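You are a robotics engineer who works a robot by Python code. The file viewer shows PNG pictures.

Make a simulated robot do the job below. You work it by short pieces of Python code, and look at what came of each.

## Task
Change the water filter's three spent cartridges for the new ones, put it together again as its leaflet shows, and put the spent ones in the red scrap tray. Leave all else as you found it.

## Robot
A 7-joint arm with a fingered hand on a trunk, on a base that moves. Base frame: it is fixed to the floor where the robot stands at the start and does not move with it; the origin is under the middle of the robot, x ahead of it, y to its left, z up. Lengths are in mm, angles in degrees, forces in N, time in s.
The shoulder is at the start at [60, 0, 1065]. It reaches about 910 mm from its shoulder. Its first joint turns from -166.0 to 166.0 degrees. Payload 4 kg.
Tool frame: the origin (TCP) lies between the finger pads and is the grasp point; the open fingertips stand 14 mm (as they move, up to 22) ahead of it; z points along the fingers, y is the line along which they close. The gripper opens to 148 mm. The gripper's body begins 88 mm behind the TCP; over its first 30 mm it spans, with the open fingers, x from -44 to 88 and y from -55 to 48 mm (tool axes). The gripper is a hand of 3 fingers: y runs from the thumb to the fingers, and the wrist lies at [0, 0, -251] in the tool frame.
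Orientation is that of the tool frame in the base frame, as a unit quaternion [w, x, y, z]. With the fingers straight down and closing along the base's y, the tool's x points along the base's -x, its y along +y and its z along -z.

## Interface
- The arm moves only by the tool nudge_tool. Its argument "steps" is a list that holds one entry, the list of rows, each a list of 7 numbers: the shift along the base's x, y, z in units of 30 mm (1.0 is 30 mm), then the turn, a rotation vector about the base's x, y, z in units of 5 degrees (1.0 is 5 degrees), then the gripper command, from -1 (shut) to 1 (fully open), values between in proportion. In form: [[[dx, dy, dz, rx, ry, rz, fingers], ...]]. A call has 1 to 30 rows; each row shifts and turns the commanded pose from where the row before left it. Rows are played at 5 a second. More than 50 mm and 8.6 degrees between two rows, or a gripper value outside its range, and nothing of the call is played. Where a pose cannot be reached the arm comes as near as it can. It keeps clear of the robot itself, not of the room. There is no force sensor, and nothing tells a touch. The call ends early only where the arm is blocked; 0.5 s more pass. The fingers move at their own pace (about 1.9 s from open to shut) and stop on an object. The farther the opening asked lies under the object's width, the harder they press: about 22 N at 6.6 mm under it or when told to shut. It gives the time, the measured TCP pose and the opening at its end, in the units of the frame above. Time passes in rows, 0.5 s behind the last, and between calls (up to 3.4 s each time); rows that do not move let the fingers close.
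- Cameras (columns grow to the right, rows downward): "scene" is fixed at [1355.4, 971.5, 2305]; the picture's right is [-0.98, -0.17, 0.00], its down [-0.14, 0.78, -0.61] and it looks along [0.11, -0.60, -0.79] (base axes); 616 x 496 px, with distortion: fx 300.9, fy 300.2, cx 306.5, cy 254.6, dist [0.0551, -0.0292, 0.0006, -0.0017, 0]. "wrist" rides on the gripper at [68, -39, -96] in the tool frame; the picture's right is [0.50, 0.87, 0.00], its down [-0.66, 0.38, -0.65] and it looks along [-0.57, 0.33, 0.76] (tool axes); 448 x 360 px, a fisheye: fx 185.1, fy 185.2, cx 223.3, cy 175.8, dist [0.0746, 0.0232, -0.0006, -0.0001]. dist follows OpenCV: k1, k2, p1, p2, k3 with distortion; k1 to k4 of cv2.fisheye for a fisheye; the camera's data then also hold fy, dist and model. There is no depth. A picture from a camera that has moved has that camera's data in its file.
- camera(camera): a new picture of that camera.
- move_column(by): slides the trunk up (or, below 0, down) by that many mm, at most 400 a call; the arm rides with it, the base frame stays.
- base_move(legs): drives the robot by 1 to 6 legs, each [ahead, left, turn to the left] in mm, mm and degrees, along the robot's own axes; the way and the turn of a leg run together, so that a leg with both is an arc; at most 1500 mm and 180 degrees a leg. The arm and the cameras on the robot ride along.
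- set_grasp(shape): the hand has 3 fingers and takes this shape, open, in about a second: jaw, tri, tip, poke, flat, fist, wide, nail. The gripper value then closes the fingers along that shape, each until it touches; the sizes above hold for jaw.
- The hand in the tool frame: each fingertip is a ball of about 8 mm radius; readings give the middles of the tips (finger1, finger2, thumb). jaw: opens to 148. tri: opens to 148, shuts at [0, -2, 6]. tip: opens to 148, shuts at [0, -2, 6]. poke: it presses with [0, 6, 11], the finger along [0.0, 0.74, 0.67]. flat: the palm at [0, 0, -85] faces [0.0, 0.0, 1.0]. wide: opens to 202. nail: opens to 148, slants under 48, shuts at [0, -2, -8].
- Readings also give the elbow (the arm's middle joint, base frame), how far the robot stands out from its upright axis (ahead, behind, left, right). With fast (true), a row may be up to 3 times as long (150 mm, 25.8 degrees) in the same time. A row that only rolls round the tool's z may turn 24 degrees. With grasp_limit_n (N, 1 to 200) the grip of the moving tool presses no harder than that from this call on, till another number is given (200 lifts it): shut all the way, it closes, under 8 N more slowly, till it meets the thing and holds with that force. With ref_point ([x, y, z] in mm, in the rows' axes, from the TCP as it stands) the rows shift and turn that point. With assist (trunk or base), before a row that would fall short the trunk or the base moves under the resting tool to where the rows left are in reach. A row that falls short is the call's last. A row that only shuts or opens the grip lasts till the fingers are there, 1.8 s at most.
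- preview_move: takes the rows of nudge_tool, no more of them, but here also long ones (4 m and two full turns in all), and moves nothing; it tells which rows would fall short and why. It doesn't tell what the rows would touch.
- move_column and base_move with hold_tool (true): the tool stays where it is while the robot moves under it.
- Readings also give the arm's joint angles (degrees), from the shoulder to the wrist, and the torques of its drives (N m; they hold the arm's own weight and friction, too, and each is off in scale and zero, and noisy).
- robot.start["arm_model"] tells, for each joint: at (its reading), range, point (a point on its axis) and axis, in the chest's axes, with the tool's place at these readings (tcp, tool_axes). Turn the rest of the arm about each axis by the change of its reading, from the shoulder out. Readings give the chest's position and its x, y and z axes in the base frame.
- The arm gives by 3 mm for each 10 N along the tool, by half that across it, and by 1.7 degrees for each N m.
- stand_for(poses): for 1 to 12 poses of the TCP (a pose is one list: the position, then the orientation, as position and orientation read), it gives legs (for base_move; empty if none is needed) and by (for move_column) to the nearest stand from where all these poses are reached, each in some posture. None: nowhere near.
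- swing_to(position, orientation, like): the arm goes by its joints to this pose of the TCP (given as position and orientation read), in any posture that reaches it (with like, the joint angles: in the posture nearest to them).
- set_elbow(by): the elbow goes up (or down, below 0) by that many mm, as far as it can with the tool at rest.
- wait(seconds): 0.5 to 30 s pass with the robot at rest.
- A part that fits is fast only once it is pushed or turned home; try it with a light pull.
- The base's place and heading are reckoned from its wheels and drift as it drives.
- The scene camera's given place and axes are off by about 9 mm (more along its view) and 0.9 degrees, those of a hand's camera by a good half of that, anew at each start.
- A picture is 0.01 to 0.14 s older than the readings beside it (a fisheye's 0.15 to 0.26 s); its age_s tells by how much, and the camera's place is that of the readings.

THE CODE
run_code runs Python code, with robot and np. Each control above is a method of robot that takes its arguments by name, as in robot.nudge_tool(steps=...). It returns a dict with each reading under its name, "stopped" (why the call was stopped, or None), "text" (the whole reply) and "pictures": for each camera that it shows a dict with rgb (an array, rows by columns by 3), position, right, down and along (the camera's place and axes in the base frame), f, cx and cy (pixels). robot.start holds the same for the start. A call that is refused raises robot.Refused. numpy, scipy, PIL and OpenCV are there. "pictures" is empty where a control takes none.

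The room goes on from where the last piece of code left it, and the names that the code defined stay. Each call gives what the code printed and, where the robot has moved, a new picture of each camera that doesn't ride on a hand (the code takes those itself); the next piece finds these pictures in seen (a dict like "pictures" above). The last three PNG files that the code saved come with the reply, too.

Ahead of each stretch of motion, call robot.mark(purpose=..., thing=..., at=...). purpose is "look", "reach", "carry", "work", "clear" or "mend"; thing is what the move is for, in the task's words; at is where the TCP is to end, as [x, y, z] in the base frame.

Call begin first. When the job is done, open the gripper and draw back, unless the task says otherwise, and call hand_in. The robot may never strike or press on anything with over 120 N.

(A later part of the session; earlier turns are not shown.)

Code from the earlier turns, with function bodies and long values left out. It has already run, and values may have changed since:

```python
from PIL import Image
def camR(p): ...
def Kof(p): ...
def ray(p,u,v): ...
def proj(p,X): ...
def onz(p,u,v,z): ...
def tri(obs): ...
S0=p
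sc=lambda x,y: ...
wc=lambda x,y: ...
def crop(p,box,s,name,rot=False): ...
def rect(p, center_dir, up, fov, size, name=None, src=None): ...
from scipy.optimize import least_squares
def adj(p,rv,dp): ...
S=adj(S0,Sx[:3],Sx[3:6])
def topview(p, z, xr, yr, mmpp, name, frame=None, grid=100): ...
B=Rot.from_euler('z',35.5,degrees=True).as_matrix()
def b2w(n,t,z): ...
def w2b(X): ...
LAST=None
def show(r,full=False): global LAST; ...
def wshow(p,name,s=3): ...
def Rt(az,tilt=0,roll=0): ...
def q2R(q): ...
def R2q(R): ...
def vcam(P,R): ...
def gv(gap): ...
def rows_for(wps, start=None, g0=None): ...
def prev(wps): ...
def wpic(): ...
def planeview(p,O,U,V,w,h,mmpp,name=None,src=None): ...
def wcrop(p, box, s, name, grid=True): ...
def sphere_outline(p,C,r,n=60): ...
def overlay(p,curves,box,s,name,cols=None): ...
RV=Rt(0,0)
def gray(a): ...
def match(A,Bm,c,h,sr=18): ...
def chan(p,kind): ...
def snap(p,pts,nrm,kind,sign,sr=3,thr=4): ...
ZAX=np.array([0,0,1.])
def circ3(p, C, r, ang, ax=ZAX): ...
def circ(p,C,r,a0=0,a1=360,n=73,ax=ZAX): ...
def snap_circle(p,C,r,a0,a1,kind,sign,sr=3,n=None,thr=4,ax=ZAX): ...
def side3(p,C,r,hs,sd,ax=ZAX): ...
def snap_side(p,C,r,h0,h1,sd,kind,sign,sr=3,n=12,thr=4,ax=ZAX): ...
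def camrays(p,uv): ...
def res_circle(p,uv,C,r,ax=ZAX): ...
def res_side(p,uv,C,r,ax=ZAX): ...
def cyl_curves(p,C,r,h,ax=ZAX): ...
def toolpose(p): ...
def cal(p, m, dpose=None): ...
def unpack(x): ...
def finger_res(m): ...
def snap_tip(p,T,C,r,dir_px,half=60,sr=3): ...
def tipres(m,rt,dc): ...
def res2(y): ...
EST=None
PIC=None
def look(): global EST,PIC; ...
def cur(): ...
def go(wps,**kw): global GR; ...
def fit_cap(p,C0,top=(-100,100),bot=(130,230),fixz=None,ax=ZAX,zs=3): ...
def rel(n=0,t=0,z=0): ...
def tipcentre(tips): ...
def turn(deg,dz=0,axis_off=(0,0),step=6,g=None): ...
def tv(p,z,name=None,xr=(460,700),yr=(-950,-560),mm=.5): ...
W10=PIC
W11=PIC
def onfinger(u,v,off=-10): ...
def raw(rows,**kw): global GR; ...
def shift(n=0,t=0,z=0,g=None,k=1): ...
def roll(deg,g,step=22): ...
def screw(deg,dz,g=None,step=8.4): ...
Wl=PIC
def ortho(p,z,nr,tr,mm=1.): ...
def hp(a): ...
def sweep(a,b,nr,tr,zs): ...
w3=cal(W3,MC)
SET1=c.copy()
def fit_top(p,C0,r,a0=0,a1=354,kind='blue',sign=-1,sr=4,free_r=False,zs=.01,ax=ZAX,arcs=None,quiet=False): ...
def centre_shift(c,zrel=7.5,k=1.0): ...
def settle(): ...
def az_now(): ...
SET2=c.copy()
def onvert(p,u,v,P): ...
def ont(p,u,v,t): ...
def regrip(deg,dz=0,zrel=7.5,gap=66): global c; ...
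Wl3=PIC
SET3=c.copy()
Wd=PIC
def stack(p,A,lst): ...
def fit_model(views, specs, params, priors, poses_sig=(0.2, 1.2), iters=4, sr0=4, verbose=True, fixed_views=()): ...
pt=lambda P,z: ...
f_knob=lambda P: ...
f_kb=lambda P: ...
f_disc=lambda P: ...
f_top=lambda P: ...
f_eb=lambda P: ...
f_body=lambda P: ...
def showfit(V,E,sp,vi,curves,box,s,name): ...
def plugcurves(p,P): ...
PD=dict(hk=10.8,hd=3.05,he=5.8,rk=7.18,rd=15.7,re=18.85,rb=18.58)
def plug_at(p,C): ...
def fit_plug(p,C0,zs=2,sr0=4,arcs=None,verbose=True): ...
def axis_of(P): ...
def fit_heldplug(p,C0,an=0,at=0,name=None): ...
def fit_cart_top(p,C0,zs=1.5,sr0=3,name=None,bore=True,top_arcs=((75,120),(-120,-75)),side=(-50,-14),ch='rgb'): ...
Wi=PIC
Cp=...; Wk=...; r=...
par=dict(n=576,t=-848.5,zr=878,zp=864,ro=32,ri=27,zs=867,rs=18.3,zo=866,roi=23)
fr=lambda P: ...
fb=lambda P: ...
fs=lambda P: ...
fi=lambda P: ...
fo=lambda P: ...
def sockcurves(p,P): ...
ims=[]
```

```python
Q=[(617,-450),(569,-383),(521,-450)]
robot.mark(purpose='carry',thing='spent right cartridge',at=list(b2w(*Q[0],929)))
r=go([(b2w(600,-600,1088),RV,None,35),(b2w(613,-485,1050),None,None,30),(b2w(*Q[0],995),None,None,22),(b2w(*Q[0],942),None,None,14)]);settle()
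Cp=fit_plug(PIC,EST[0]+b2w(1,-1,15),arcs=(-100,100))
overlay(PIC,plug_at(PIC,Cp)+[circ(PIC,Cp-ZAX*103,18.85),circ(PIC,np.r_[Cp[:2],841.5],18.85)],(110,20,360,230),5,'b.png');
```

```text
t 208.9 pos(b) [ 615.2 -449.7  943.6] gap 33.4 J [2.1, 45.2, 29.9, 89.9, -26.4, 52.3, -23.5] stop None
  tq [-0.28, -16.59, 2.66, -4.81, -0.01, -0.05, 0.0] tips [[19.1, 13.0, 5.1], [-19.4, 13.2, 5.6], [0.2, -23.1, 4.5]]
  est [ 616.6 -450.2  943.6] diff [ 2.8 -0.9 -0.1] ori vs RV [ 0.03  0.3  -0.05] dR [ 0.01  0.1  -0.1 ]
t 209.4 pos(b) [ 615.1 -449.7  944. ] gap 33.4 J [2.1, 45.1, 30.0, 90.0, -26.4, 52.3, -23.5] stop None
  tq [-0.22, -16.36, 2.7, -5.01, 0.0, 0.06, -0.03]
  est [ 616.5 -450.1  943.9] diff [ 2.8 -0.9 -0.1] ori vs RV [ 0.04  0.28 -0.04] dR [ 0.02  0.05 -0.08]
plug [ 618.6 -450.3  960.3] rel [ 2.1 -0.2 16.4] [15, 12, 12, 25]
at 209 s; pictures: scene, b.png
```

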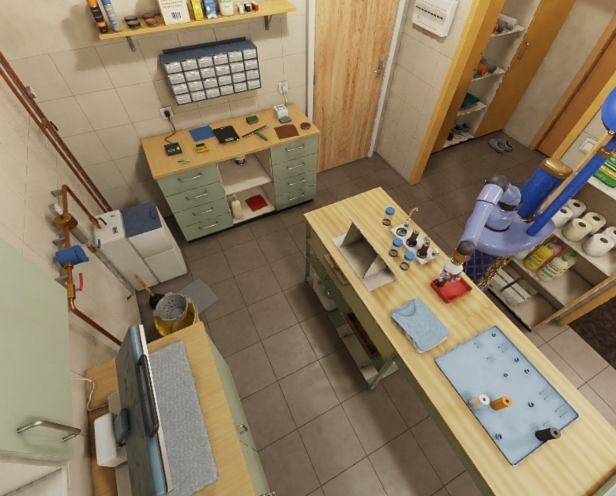

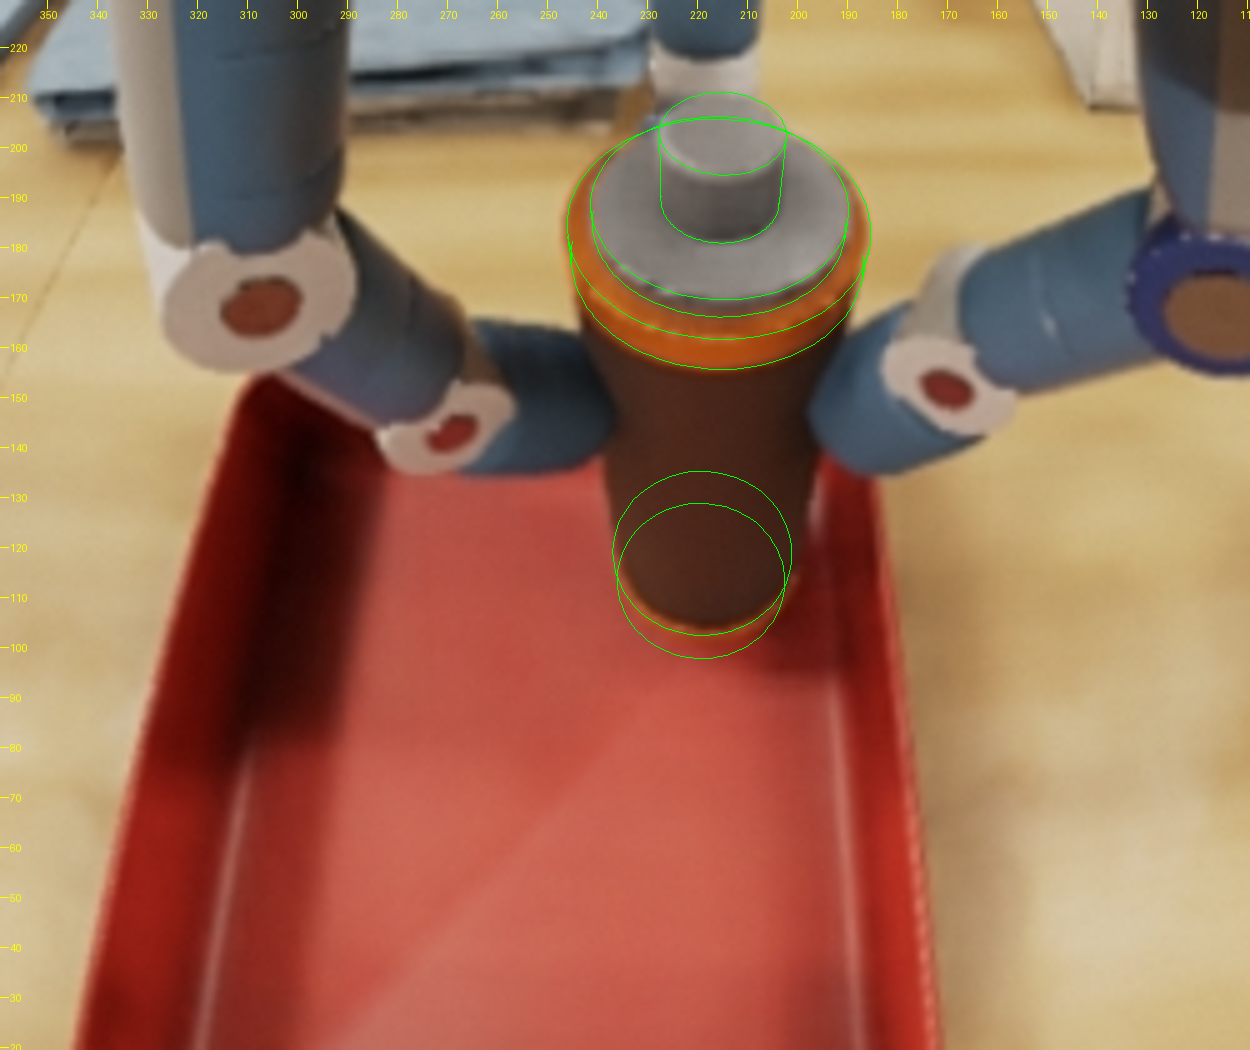

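```python
def touch_down(first,step=2.0,nmax=5,th=1.3):
    t0=LAST['joint torques'];f=lambda t:((t[1]-t0[1])*.45+(t[3]-t0[3]))/2
    r=raw(shift(0,0,-first,None,max(1,int(np.ceil(first/4))))+shift())
    for k in range(nmax):
        print('   contact?',round(f(r['joint torques']),2))
        if f(r['joint torques'])>th*.65: return True
        r=raw(shift(0,0,-step)+shift())
    return f(r['joint torques'])>th*.65
ok=touch_down(15.5);print(ok);settle()
Cp=fit_plug(PIC,EST[0]+b2w(1,-1,15),arcs=(-100,100));T3=Cp.copy()
```

```text
t 210.6 pos(b) [ 615.4 -449.   928.1] gap 33.4 J [1.5, 46.8, 29.1, 90.3, -27.2, 50.3, -23.0] stop None
  tq [-0.15, -16.27, 2.51, -4.59, -0.03, -0.03, -0.02] tips [[18.2, 13.7, 4.7], [-19.4, 13.2, 5.6], [0.2, -23.1, 4.5]]
  est [ 616.1 -449.5  927.9] diff [ 1.4 -1.1 -0.4] ori vs RV [ 0.01  0.23 -0.03] dR [-0.03 -0.04 -0.07]
   contact? 0.23
t 211.0 pos(b) [ 614.3 -448.1  925.9] gap 33.3 J [1.4, 46.8, 29.0, 90.5, -27.3, 50.0, -22.8] stop None
  tq [-0.98, -14.69, 2.35, -3.97, 0.02, -0.09, 0.0] tips [[18.2, 13.7, 4.7], [-19.5, 12.8, 5.4], [0.2, -23.1, 4.5]]
  est [ 614.7 -448.5  925.9] diff [ 0.9 -0.9 -0.1] ori vs RV [ 0.03  0.26 -0.03] dR [ 0.01  0.   -0.07]
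   contact? 0.9
True
t 211.5 pos(b) [ 614.2 -448.2  925.9] gap 32.8 J [1.4, 46.7, 29.0, 90.5, -27.3, 50.0, -22.8] stop None
  tq [-0.6, -14.95, 2.57, -4.1, 0.09, -0.04, -0.04]
  est [ 614.7 -448.6  925.8] diff [ 0.9 -0.8 -0.1] ori vs RV [ 0.03  0.25 -0.04] dR [ 0.   -0.   -0.08]
plug [ 617.1 -448.8  942.4] rel [ 2.4 -0.2 16.6] [15, 12, 12, 26]
at 212 s; pictures: scene
```

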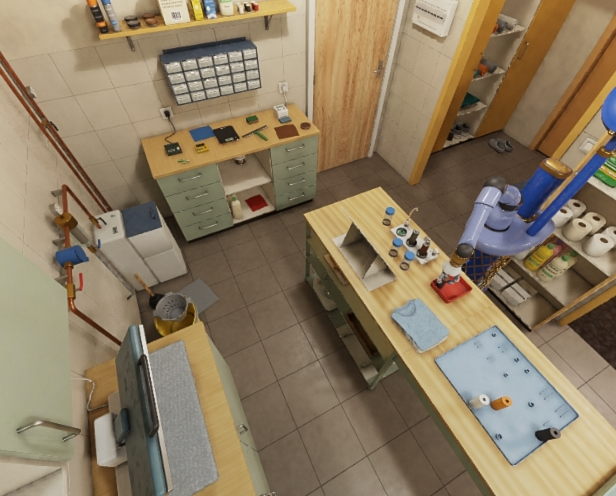

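```python
robot.mark(purpose='clear',thing='spent right cartridge',at=list(rel(0,0,80)))
r=raw(shift(0,0,0,gv(58))+shift(0,0,80,gv(58),4));settle();Wm=PIC
Cp=fit_plug(PIC,T3,arcs=(-100,100));T3=Cp.copy()
wshow(PIC,'a.png')
Sn=robot.camera(camera='scene')['pictures']['scene']
crop(Sn,(370,190,590,480),5,'b.png')
```

```text
t 214.0 pos(b) [ 614.9 -451.5 1008.1] gap 58.8 J [3.5, 39.4, 32.0, 87.8, -22.9, 59.5, -26.1] stop None
  tq [-0.04, -15.28, 2.65, -5.35, 0.06, 0.07, -0.08] tips [[32.4, 19.0, 6.4], [-32.4, 18.1, 5.8], [-0.1, -37.0, 5.9]]
  est [ 614.7 -450.7 1007.3] diff [-0.5  1.6 -1.6] ori vs RV [0.06 0.24 0.02] dR [ 0.07 -0.02  0.04]
t 214.5 pos(b) [ 615.1 -451.6 1008.2] gap 58.8 J [3.5, 39.5, 32.0, 87.8, -22.9, 59.6, -26.1] stop None
  tq [-0.24, -14.68, 2.41, -5.28, -0.01, 0.05, -0.03]
  est [ 614.8 -450.8 1007.3] diff [-0.5  1.7 -1.8] ori vs RV [0.05 0.26 0.02] dR [0.05 0.   0.04]
plug [ 615.8 -450.2  942.7] rel [  1.    0.6 -64.6] [15, 12, 12, 33]
at 215 s; pictures: scene, a.png, b.png
```

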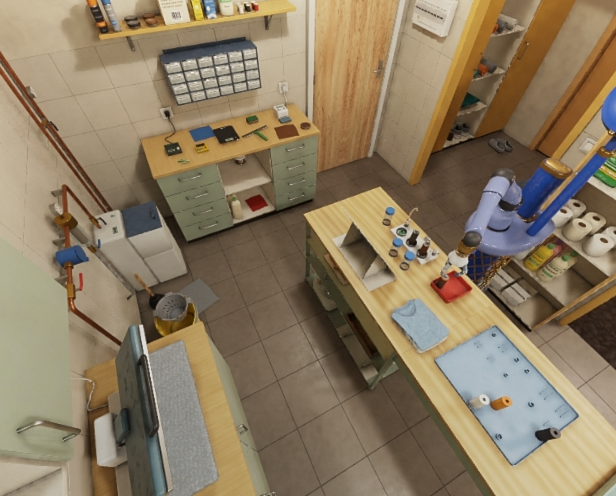

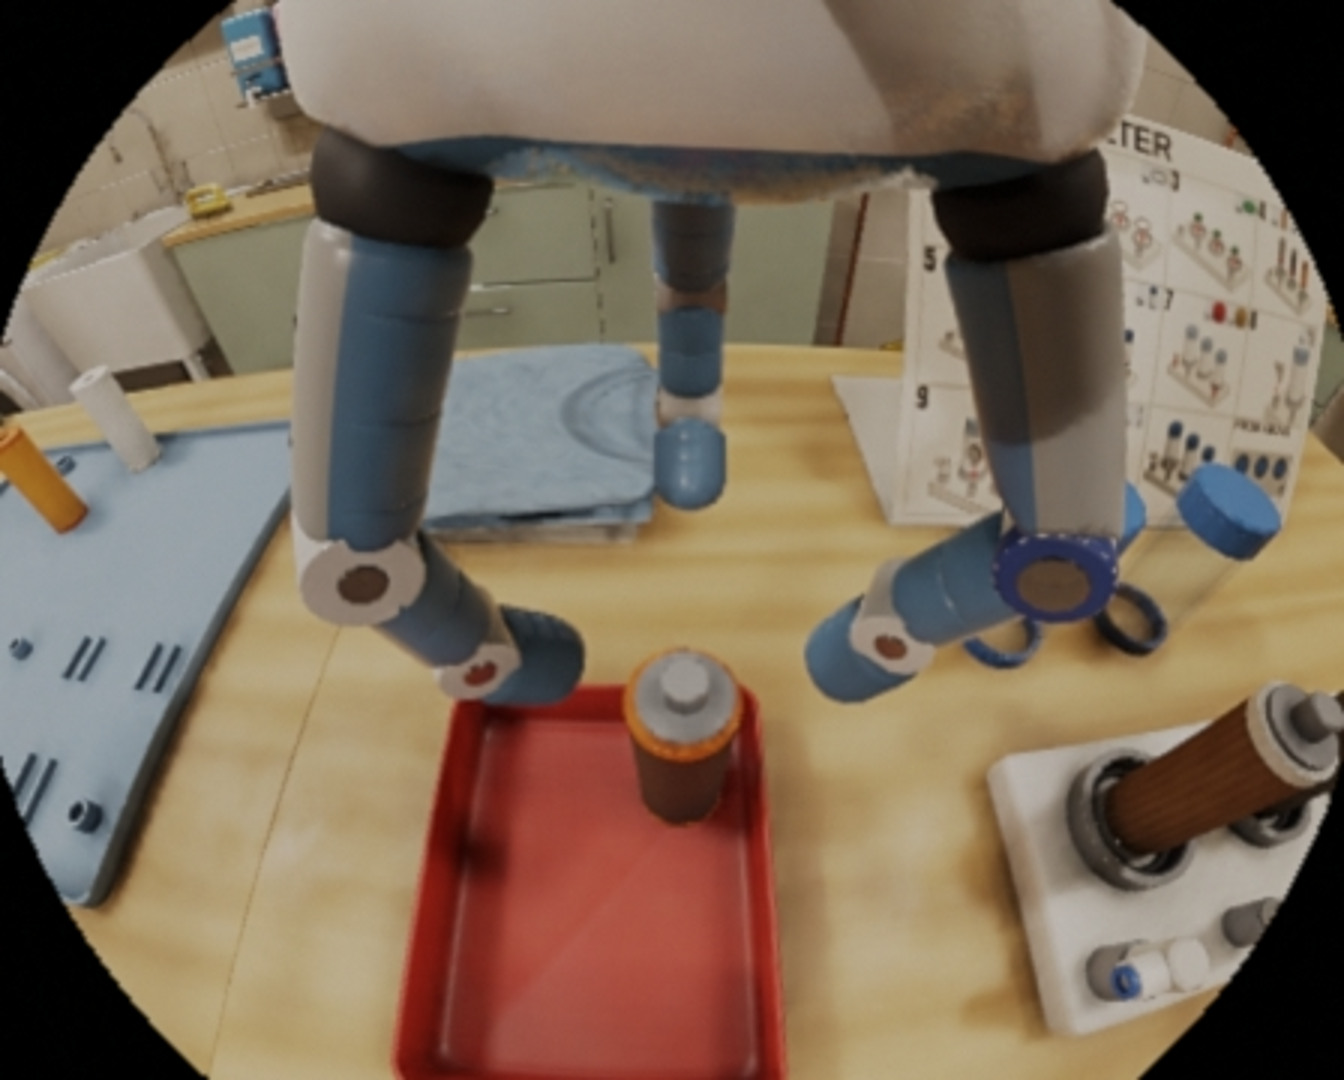

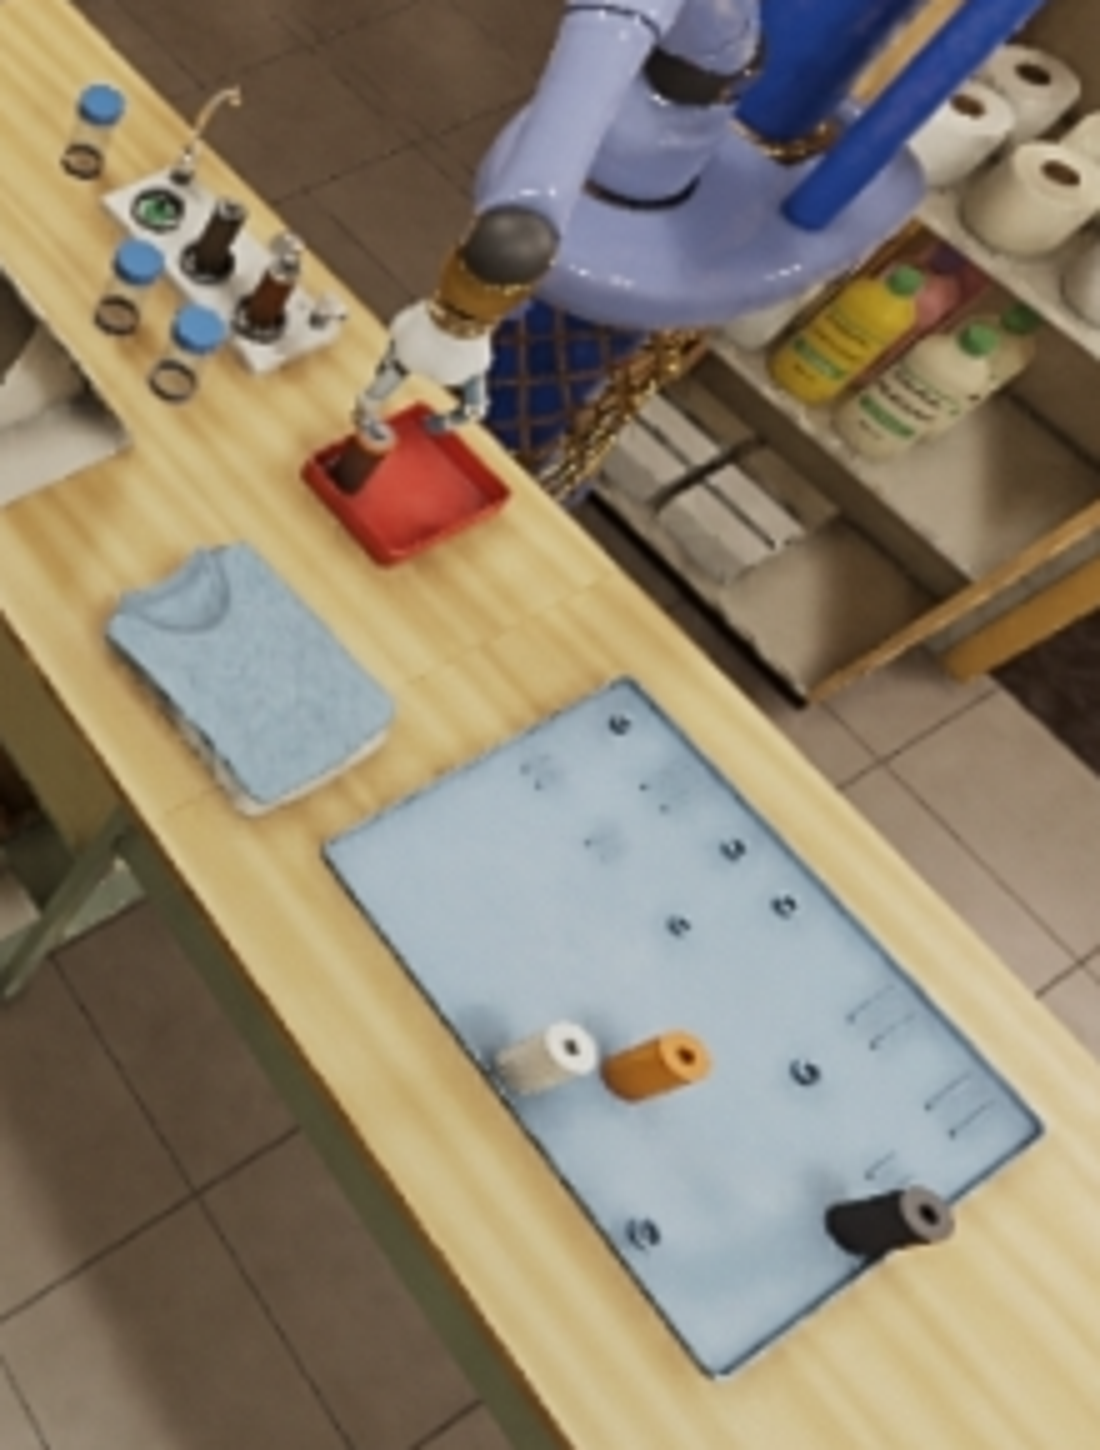

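```python
s5=lambda x,y:(370+(x+.5)/5-.5,190+(y+.5)/5-.5)
w3x=lambda x,y:(448-(x+.5)/3-.5,360-(y+.5)/3-.5)
known=[(SET1,s5(200,324)),(SET2,s5(140,257)),(SET3,s5(102,100)),(b2w(576,-849,867),s5(158,210)),(b2w(573,-657,981),s5(288,247)),(b2w(574,-753,981),s5(231,208)),(b2w(485,-348,873),s5(511,488))]
common=[(s5(570,1047),[(Wm,w3x(90,378))],942),(s5(686,1056),[(Wl,w3x(913,262)),(Wm,w3x(6,434))],942),(s5(928,1213),[(Wl,w3x(853,229))],942),(s5(620,722),[(Wm,w3x(84,813)),(Wl,w3x(740,371))],850),(s5(679,924),[(Wm,w3x(20,647))],850),(s5(322,851),[],846),(s5(1045,1130),[],846)]
X0=np.array([onz(S,*a,z) for a,b,z in common])
def f(x):
    Sx=adj(S0,x[:3],x[3:6]);X=x[6:].reshape(-1,3);r=[x[:3]/1.5,x[3:6]/20]
    for K,uv in known: r.append((proj(Sx,K)[0]-uv)/.5)
    for (a,obs,z),Xi in zip(common,X):
        r+=[(proj(Sx,Xi)[0]-a)/.5,[(Xi[2]-z)/2]]
        for w,uv in obs: r.append((proj(w,Xi)[0]-uv)/1.)
    return np.concatenate(r)
o=least_squares(f,np.r_[np.zeros(6),X0.ravel()]);print(o.x[:6].round(2),o.cost)
S1=adj(S0,o.x[:3],o.x[3:6]);Xs=o.x[6:].reshape(-1,3);print(np.array([w2b(X) for X in Xs]).round())
NEW=dict(white=Xs[0],orange=Xs[1],black=Xs[2])
print('base',w2b([*LAST['robot x, y, heading'][:2],0]).round(),LAST['robot x, y, heading'],LAST['stands out'])
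Image.fromarray(np.array(topview(W11,0,(-100,900),(-1000,600),1.3,None,B,100))).save('a.png')
wshow(Wl3,'b.png')
```

```text
[  0.85   0.12  -0.83 -10.56 -11.83  -9.9 ] 27.234328151213575
[[ 885.   77.  940.]
 [ 807.  122.  941.]
 [ 727.  284.  941.]
 [ 563. -115.  848.]
 [ 664.   49.  848.]
 [ 911. -142.  846.]
 [ 520.  306.  846.]]
base [  65. -606.    0.] [404.8, -456.1, 34.9] [623.0, 331.0, 325.0, 299.0]
at 215 s; pictures: a.png, b.png
```

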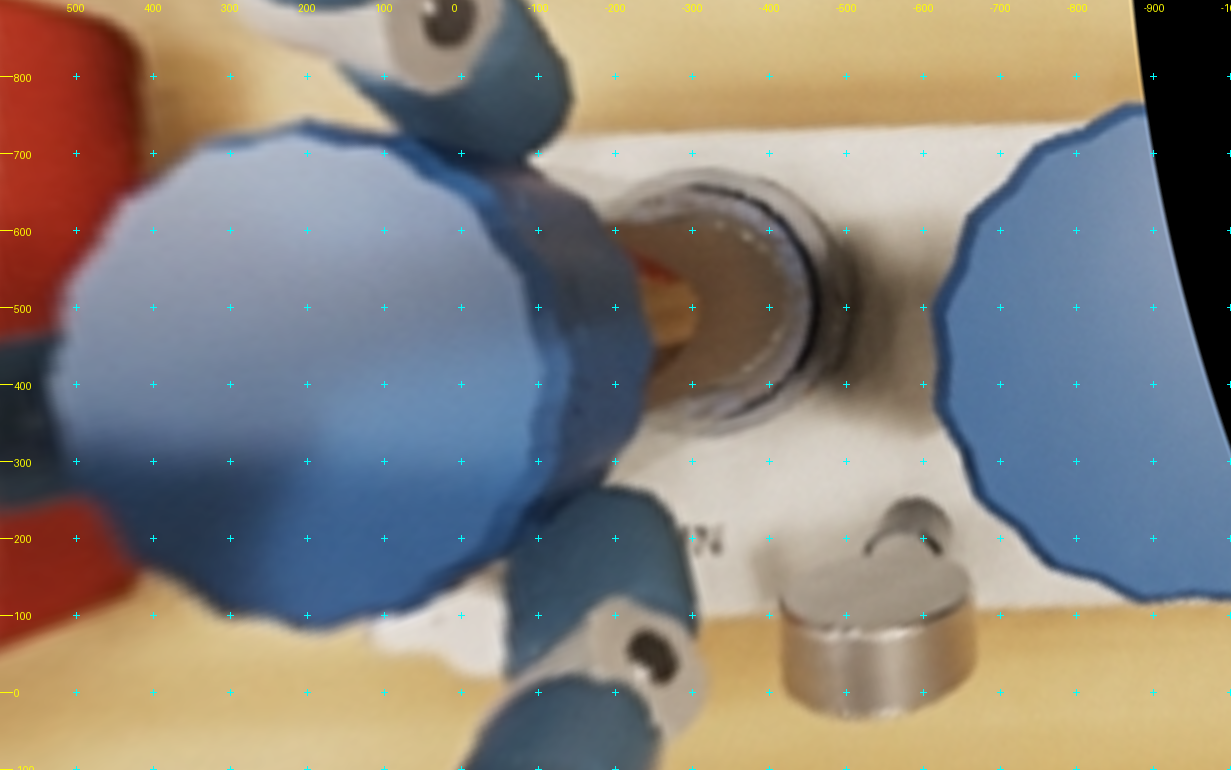

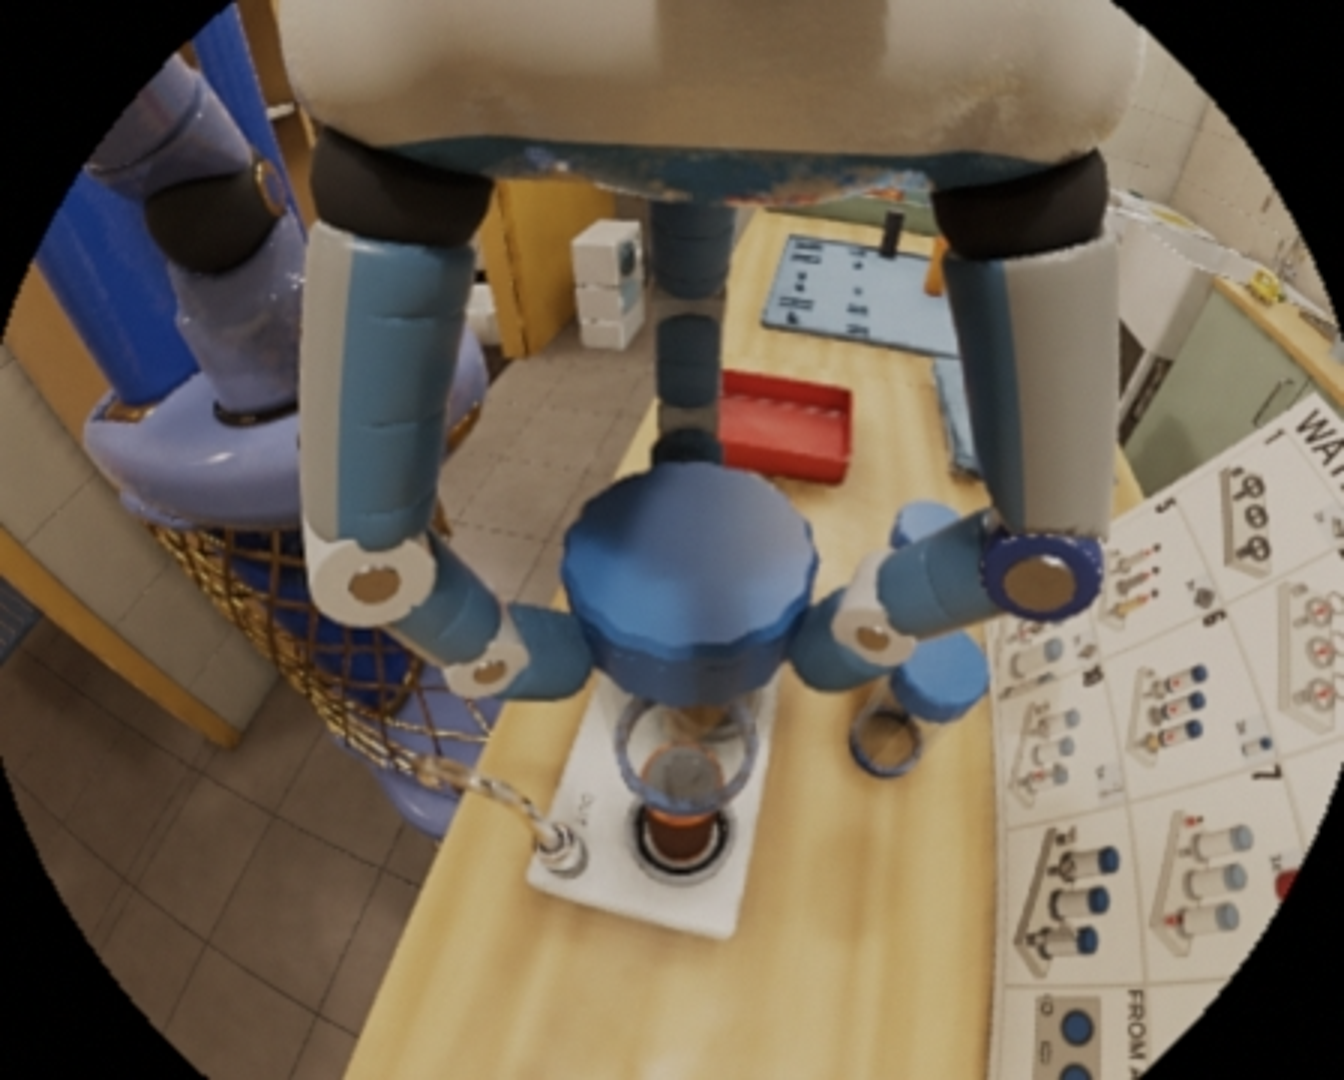

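```python
def basepos(): return w2b([*LAST['robot x, y, heading'][:2],0])[:2]
def drive(pts,turn=0):
    h=np.radians(LAST['robot x, y, heading'][2]-35.5);p=basepos();legs=[]
    for q in pts:
        d=np.array(q)-p;legs.append([float(np.cos(h)*d[0]+np.sin(h)*d[1]),float(-np.sin(h)*d[0]+np.cos(h)*d[1]),0.]);p=np.array(q)
    legs[-1][2]=float(turn)
    r=robot.base_move(legs=legs);show(r);print('  base',basepos().round(1),r['robot x, y, heading'][2]);look()
    if r['stopped']: print(r['text'])
    return r
HOME=basepos().copy()
robot.mark(purpose='reach',thing='new orange cartridge',at=list(NEW['orange']-ZAX*12))
r=drive([(70,-156),(155,-20)])
if not r['stopped']:
    r=go([(NEW['orange']+ZAX*42,RV,gv(58),25)]);settle();wshow(PIC,'a.png')
```

```text
t 219.1 pos(b) [ 706.7  126.  1006.1] gap 58.8 J [3.5, 39.5, 32.0, 87.8, -22.9, 59.5, -26.1] stop None
  base [153.5 -30.3] 35.4
  est [ 706.7  125.3 1006.4] diff [-0.2 -1.4  0.5] ori vs RV [-0.    0.17  0.24] dR [0.07 0.03 0.02]
t 221.3 pos(b) [805.5 120.1 985.4] gap 58.8 J [-1.9, 57.5, 28.7, 56.2, -25.2, 71.7, -33.7] stop None
  tq [-0.74, -18.16, 2.43, -5.46, 0.07, 0.08, -0.07] tips [[32.4, 19.0, 6.4], [-32.4, 18.1, 5.8], [-0.1, -37.0, 5.9]]
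  est [805.9 120.5 985.4] diff [ 0.9  0.7 -0.1] ori vs RV [0.   0.17 0.21] dR [ 0.07  0.03 -0.04]
t 221.8 pos(b) [805.6 120.3 985.6] gap 58.8 J [-2.0, 57.5, 28.7, 56.1, -25.2, 71.8, -33.7] stop None
  tq [-0.13, -18.62, 2.32, -5.37, 0.0, 0.03, -0.04]
  est [806.  120.6 985.5] diff [ 0.9  0.8 -0.2] ori vs RV [0.01 0.18 0.21] dR [ 0.08  0.04 -0.03]
at 222 s; pictures: scene, a.png
```

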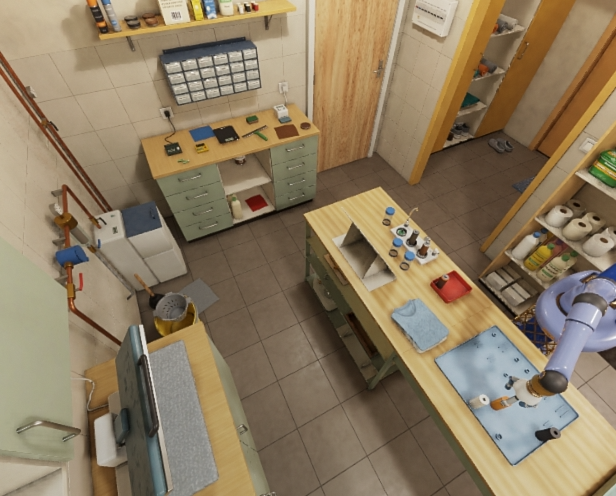

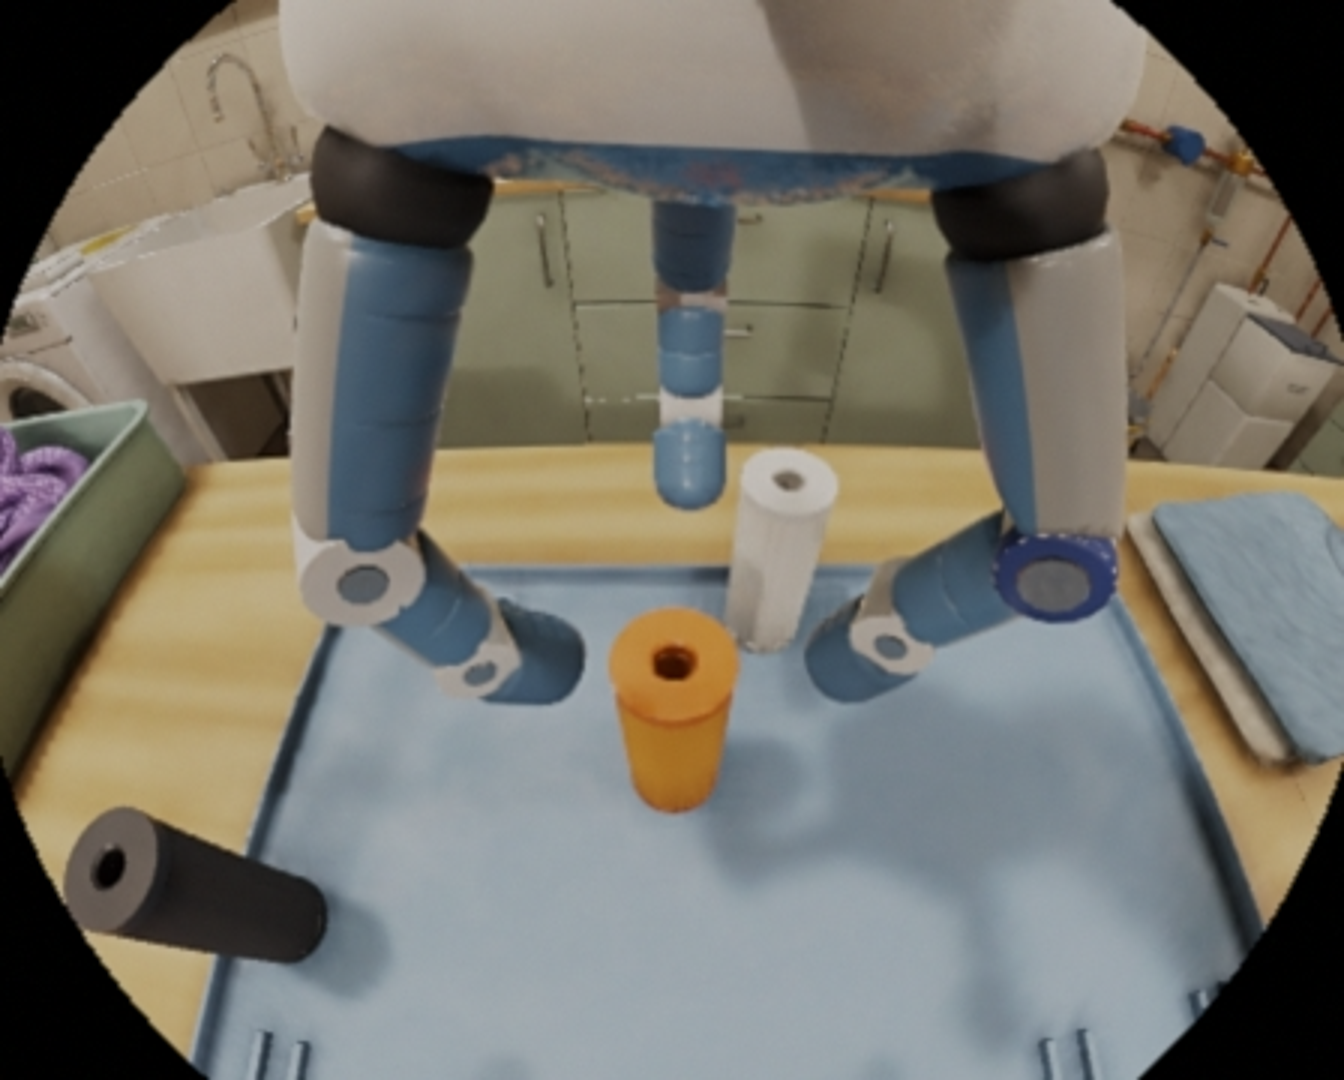

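```python
LC=99.5
def fit_cart(p,C0,zs=3,sr0=5,name=None,tilt=0.01,far=(-110,110),side=(-85,-30),bottom=True,an=0,at=0,ch='rgb',bore=True,quiet=False):
    b=w2b(C0);g=lambda dz,r_:(lambda P:(b2w(P['n'],P['t'],P['z'])+axis_of(P)*dz,r_,axis_of(P)))
    sp=[(0,'c',g(0,PD['re']),far,'rgb',0),(0,'s',g(0,PD['rb']),(*side,1),ch,0),(0,'s',g(0,PD['rb']),(*side,-1),ch,0)]
    if bore: sp+=[(0,'c',g(0,6.4),(100,260),'gray',1)]
    if bottom: sp+=[(0,'c',g(-LC,PD['re']),(115,245),ch,0)]
    P,V,E=fit_model([p],sp,dict(n=b[0],t=b[1],z=b[2],an=an,at=at),{'z':(b[2],zs),'an':(0,tilt),'at':(0,tilt)},fixed_views=(0,),sr0=sr0,verbose=False)
    C=b2w(P['n'],P['t'],P['z']);ax=axis_of(P)
    if not quiet: print('cart top',w2b(C).round(1),'rel',w2b(C-p['tcp']).round(1),'tilt',round(P['an'],2),round(P['at'],2),'bottom rel',w2b(C-ax*LC-p['tcp']).round(1),[len(e) for e in E])
    if name:
        u,v=proj(p,C-ax*35)[0].round().astype(int);showfit(V,E,sp,0,cyl_curves(p,C,PD['re'],LC,ax)+[circ(p,C,6.4,ax=ax)],(max(u-55,0),max(v-60,0),u+55,v+65),8,name)
    return C,ax
Co,_=fit_cart(PIC,onz(PIC,*w3x(675,662),941),name='a.png')
Cw,_=fit_cart(PIC,onz(PIC,*w3x(788,481),941),name='b.png')
Cb,_=fit_cart(PIC,onz(PIC,*w3x(109,867),941),name='c.png')
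```

```text
cart top [808.9 124.5 939.4] rel [  2.9   3.9 -46.1] tilt -0.0 0.0 bottom rel [   2.9    3.9 -145.6] [36, 12, 12, 26, 21]
cart top [886.9  80.2 941.3] rel [ 80.9 -40.4 -44.2] tilt -0.0 0.0 bottom rel [  80.9  -40.4 -143.7] [36, 12, 12, 26, 21]
cart top [729.1 287.7 939.5] rel [-76.9 167.1 -46. ] tilt -0.0 0.0 bottom rel [ -76.9  167.1 -145.5] [36, 12, 12, 26, 21]
at 222 s; pictures: a.png, b.png, c.png
```

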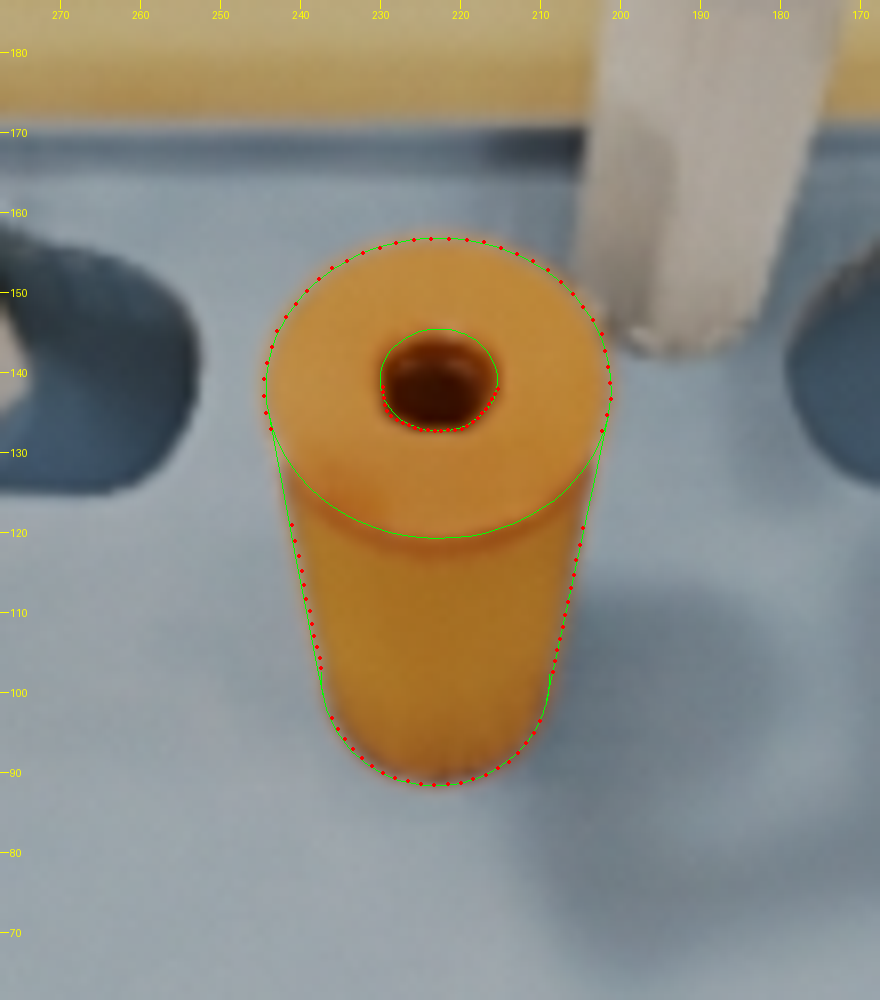

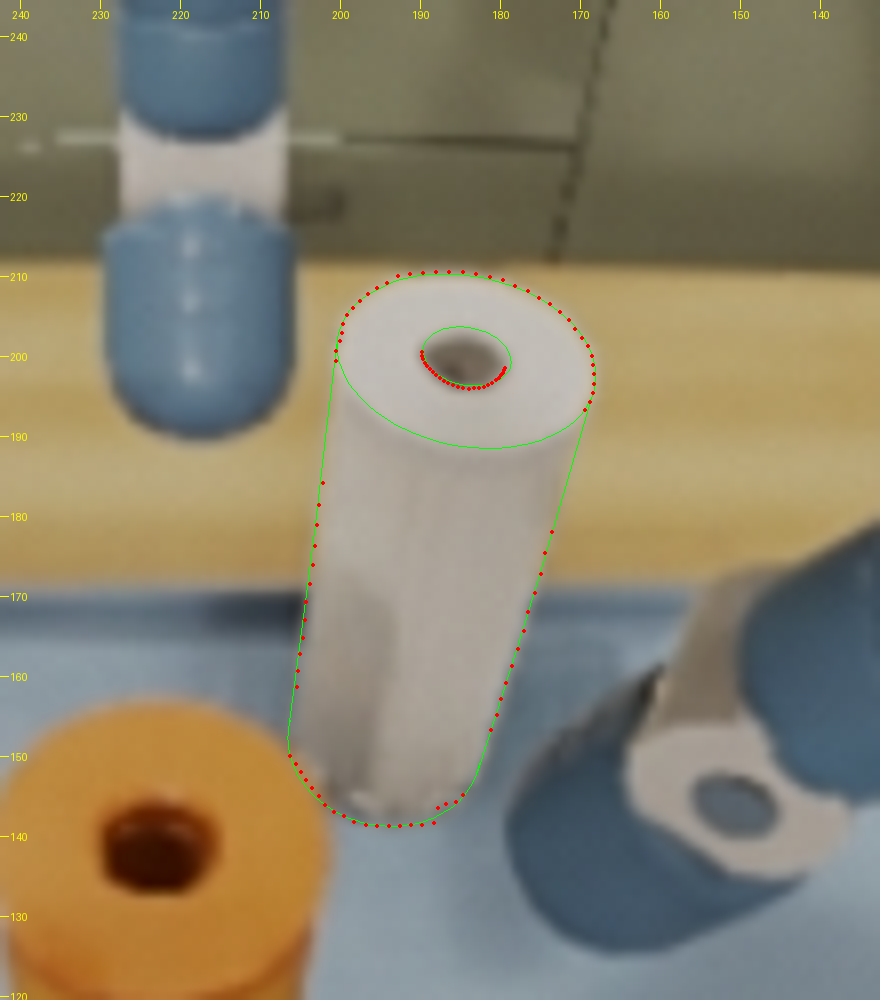

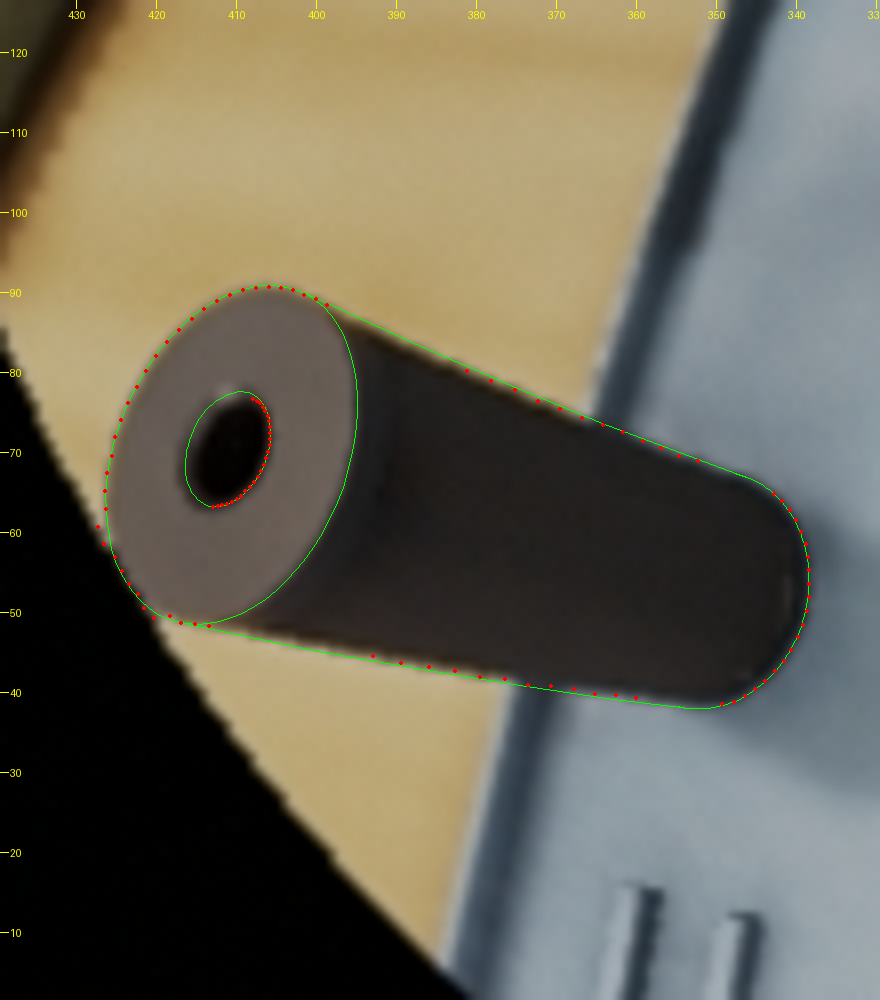

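```python
def grab_cart(C,zrel=12):
    d=w2b(C-EST[0]);dz=d[2]-zrel
    raw(shift(d[0],d[1],-14,None,1)+shift(0,0,dz+14,None,4));settle()
    C,ax=fit_cart(PIC,C,zs=2,sr0=4,side=(-85,-35));d=w2b(C-EST[0])
    raw(shift(d[0]*.8,d[1]*.8,0,-1)+shift(0,0,0,-1,5));settle()
    C,ax=fit_cart(PIC,C,zs=2,sr0=4,tilt=3,side=(-85,-40),far=(-95,95),name='a.png');print(LAST['fingertips'])
    return C,ax
Co,axo=grab_cart(Co)
```

```text
t 223.2 pos(b) [808.6 126.1 926.9] gap 58.8 J [-3.2, 62.8, 27.1, 56.2, -26.1, 66.4, -32.9] stop None
  tq [-0.18, -19.61, 2.39, -5.05, -0.05, 0.02, -0.01] tips [[32.4, 19.0, 6.4], [-32.4, 18.1, 5.8], [-0.1, -37.0, 5.9]]
  est [809.2 126.4 926.8] diff [ 1.2  0.6 -0.2] ori vs RV [-0.01  0.18  0.19] dR [ 0.04  0.05 -0.07]
t 223.7 pos(b) [808.6 126.1 927.3] gap 58.8 J [-3.1, 62.7, 27.1, 56.3, -26.2, 66.4, -32.9] stop None
  tq [-0.18, -19.32, 2.35, -5.26, 0.01, 0.06, -0.03]
  est [809.2 126.4 927.2] diff [ 1.2  0.6 -0.1] ori vs RV [-0.01  0.16  0.2 ] dR [ 0.05  0.01 -0.07]
cart top [808.5 124.8 939.6] rel [-0.7 -1.6 12.4] tilt -0.0 0.0 bottom rel [ -0.7  -1.6 -87.1] [36, 12, 12, 26, 21]
t 225.4 pos(b) [808.1 126.3 927.1] gap 35.0 J [-3.0, 62.6, 27.1, 56.7, -26.2, 66.1, -32.9] stop None
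  tq [-0.35, -18.48, 2.33, -5.17, 0.03, 0.13, -0.03] tips [[23.6, 13.7, 6.3], [-19.1, 10.6, 5.5], [-0.1, -26.7, 6.8]]
  est [808.6 126.  926.9] diff [ 1.1 -0.7 -0.4] ori vs RV [-0.02  0.15  0.21] dR [ 0.03 -0.02 -0.04]
t 225.9 pos(b) [808.  126.4 926.6] gap 33.9 J [-3.0, 62.6, 27.1, 56.7, -26.2, 66.1, -32.9] stop None
  tq [-0.28, -19.38, 2.38, -5.5, 0.0, 0.02, -0.04]
  est [808.6 126.  926.4] diff [ 1.1 -0.7 -0.3] ori vs RV [-0.02  0.17  0.21] dR [ 0.02  0.02 -0.03]
cart top [806.2 126.3 940.1] rel [-2.4  0.3 13.7] tilt -1.23 0.54 bottom rel [ -0.3  -0.6 -85.8] [31, 12, 12, 26, 21]
[[22.1, 13.8, 5.5], [-16.7, 9.8, 4.1], [0.7, -25.0, 6.1]]
at 226 s; pictures: scene, a.png
```

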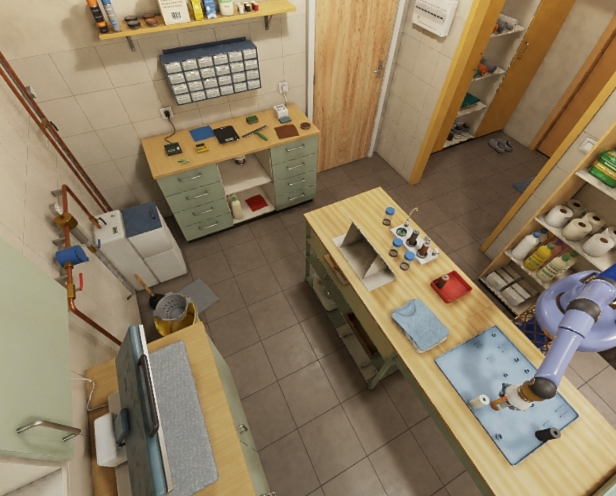

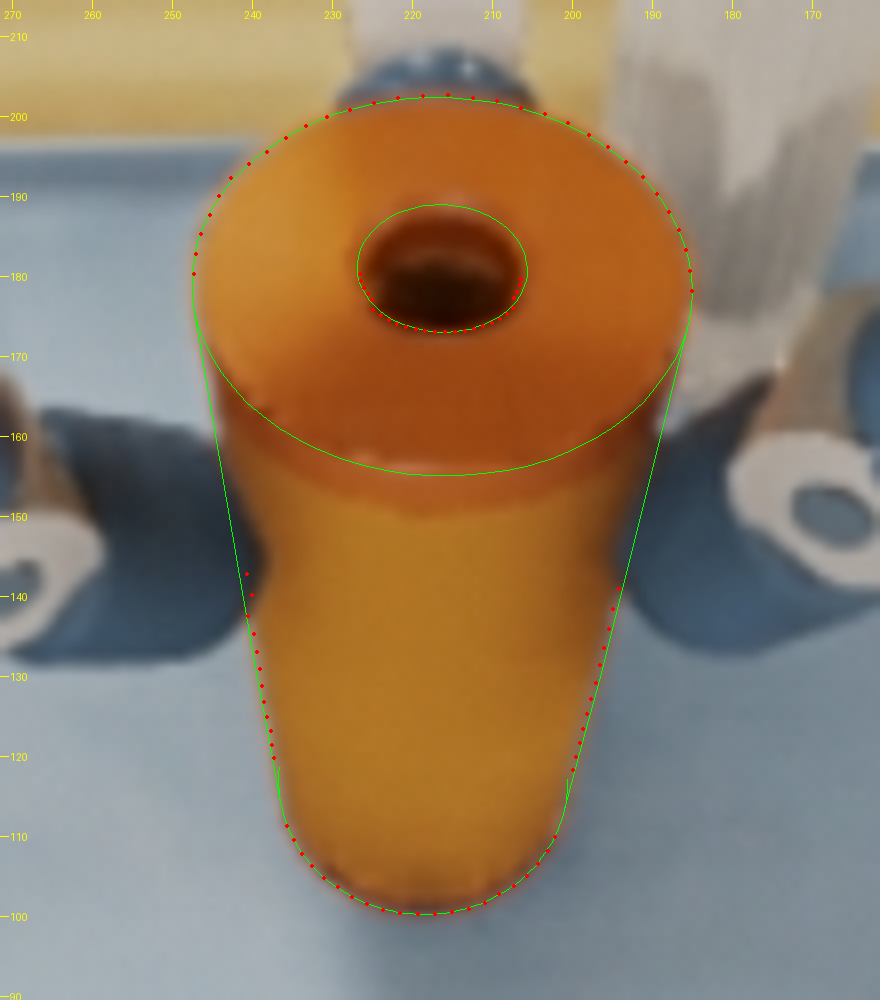

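```python
SOCK={3:np.array([576,-849.]),2:np.array([574,-753.]),1:np.array([572.5,-658.])}
def carry_home(k,via):
    tgt=basepos()+SOCK[k]-HOME;p=w2b(EST[0])
    go([(rel(0,0,35),None,None,12),(b2w(p[0]-45,p[1]-25,1060),None,None,25),(b2w(p[0]*.6+tgt[0]*.4-20,p[1]*.6+tgt[1]*.4,1092),None,None,35),(b2w(*tgt,1092),None,None,35)])
    r=drive(via+[tuple(HOME)]);settle();return r
robot.mark(purpose='carry',thing='new orange cartridge',at=list(b2w(*SOCK[3],954)))
r=carry_home(3,[(70,-166)])
Co,axo=fit_cart(PIC,EST[0]+b2w(-2.4,.3,13.7),zs=2,sr0=3,tilt=3,side=(-85,-45),far=(-95,95),name='a.png',an=-1.2,at=.5)
wcrop(PIC,(150,40,330,220),6,'b.png');
```

```text
t 230.6 pos(b) [ 662.1 -277.  1092.2] gap 34.6 J [48.2, 32.0, 29.5, 82.6, -16.1, 69.8, -77.4] stop None
  tq [-0.49, -14.81, 1.63, -5.79, -0.1, -0.04, -0.01] tips [[22.1, 13.8, 5.5], [-15.2, 9.8, 4.3], [0.1, -24.4, 5.2]]
  est [ 662.2 -276.8 1092.2] diff [0.1 0.4 0.1] ori vs RV [0.17 0.14 0.17] dR [-0.11  0.03 -0.11]
t 235.5 pos(b) [ 576.4 -852.2 1090.9] gap 34.6 J [48.1, 31.9, 29.5, 82.7, -16.2, 69.8, -77.2] stop None
  base [  65.6 -615. ] 35.6
  est [ 577.3 -852.5 1091.4] diff [ 2.  -0.6  1.1] ori vs RV [0.04 0.21 0.55] dR [ 0.03 -0.09 -0.05]
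t 236.0 pos(b) [ 576.4 -852.1 1090.8] gap 34.6 J [48.1, 31.9, 29.5, 82.7, -16.2, 69.8, -77.2] stop None
  tq [-0.2, -14.32, 1.84, -5.97, -0.03, 0.05, -0.03]
  est [ 577.4 -852.4 1091.4] diff [ 2.  -0.6  1.2] ori vs RV [0.05 0.21 0.55] dR [ 0.04 -0.09 -0.05]
cart top [ 574.4 -851.3 1105.7] rel [-3.   1.1 14.3] tilt -1.46 0.86 bottom rel [ -0.4  -0.4 -85.2] [31, 12, 12, 26, 21]
at 236 s; pictures: scene, a.png, b.png
```

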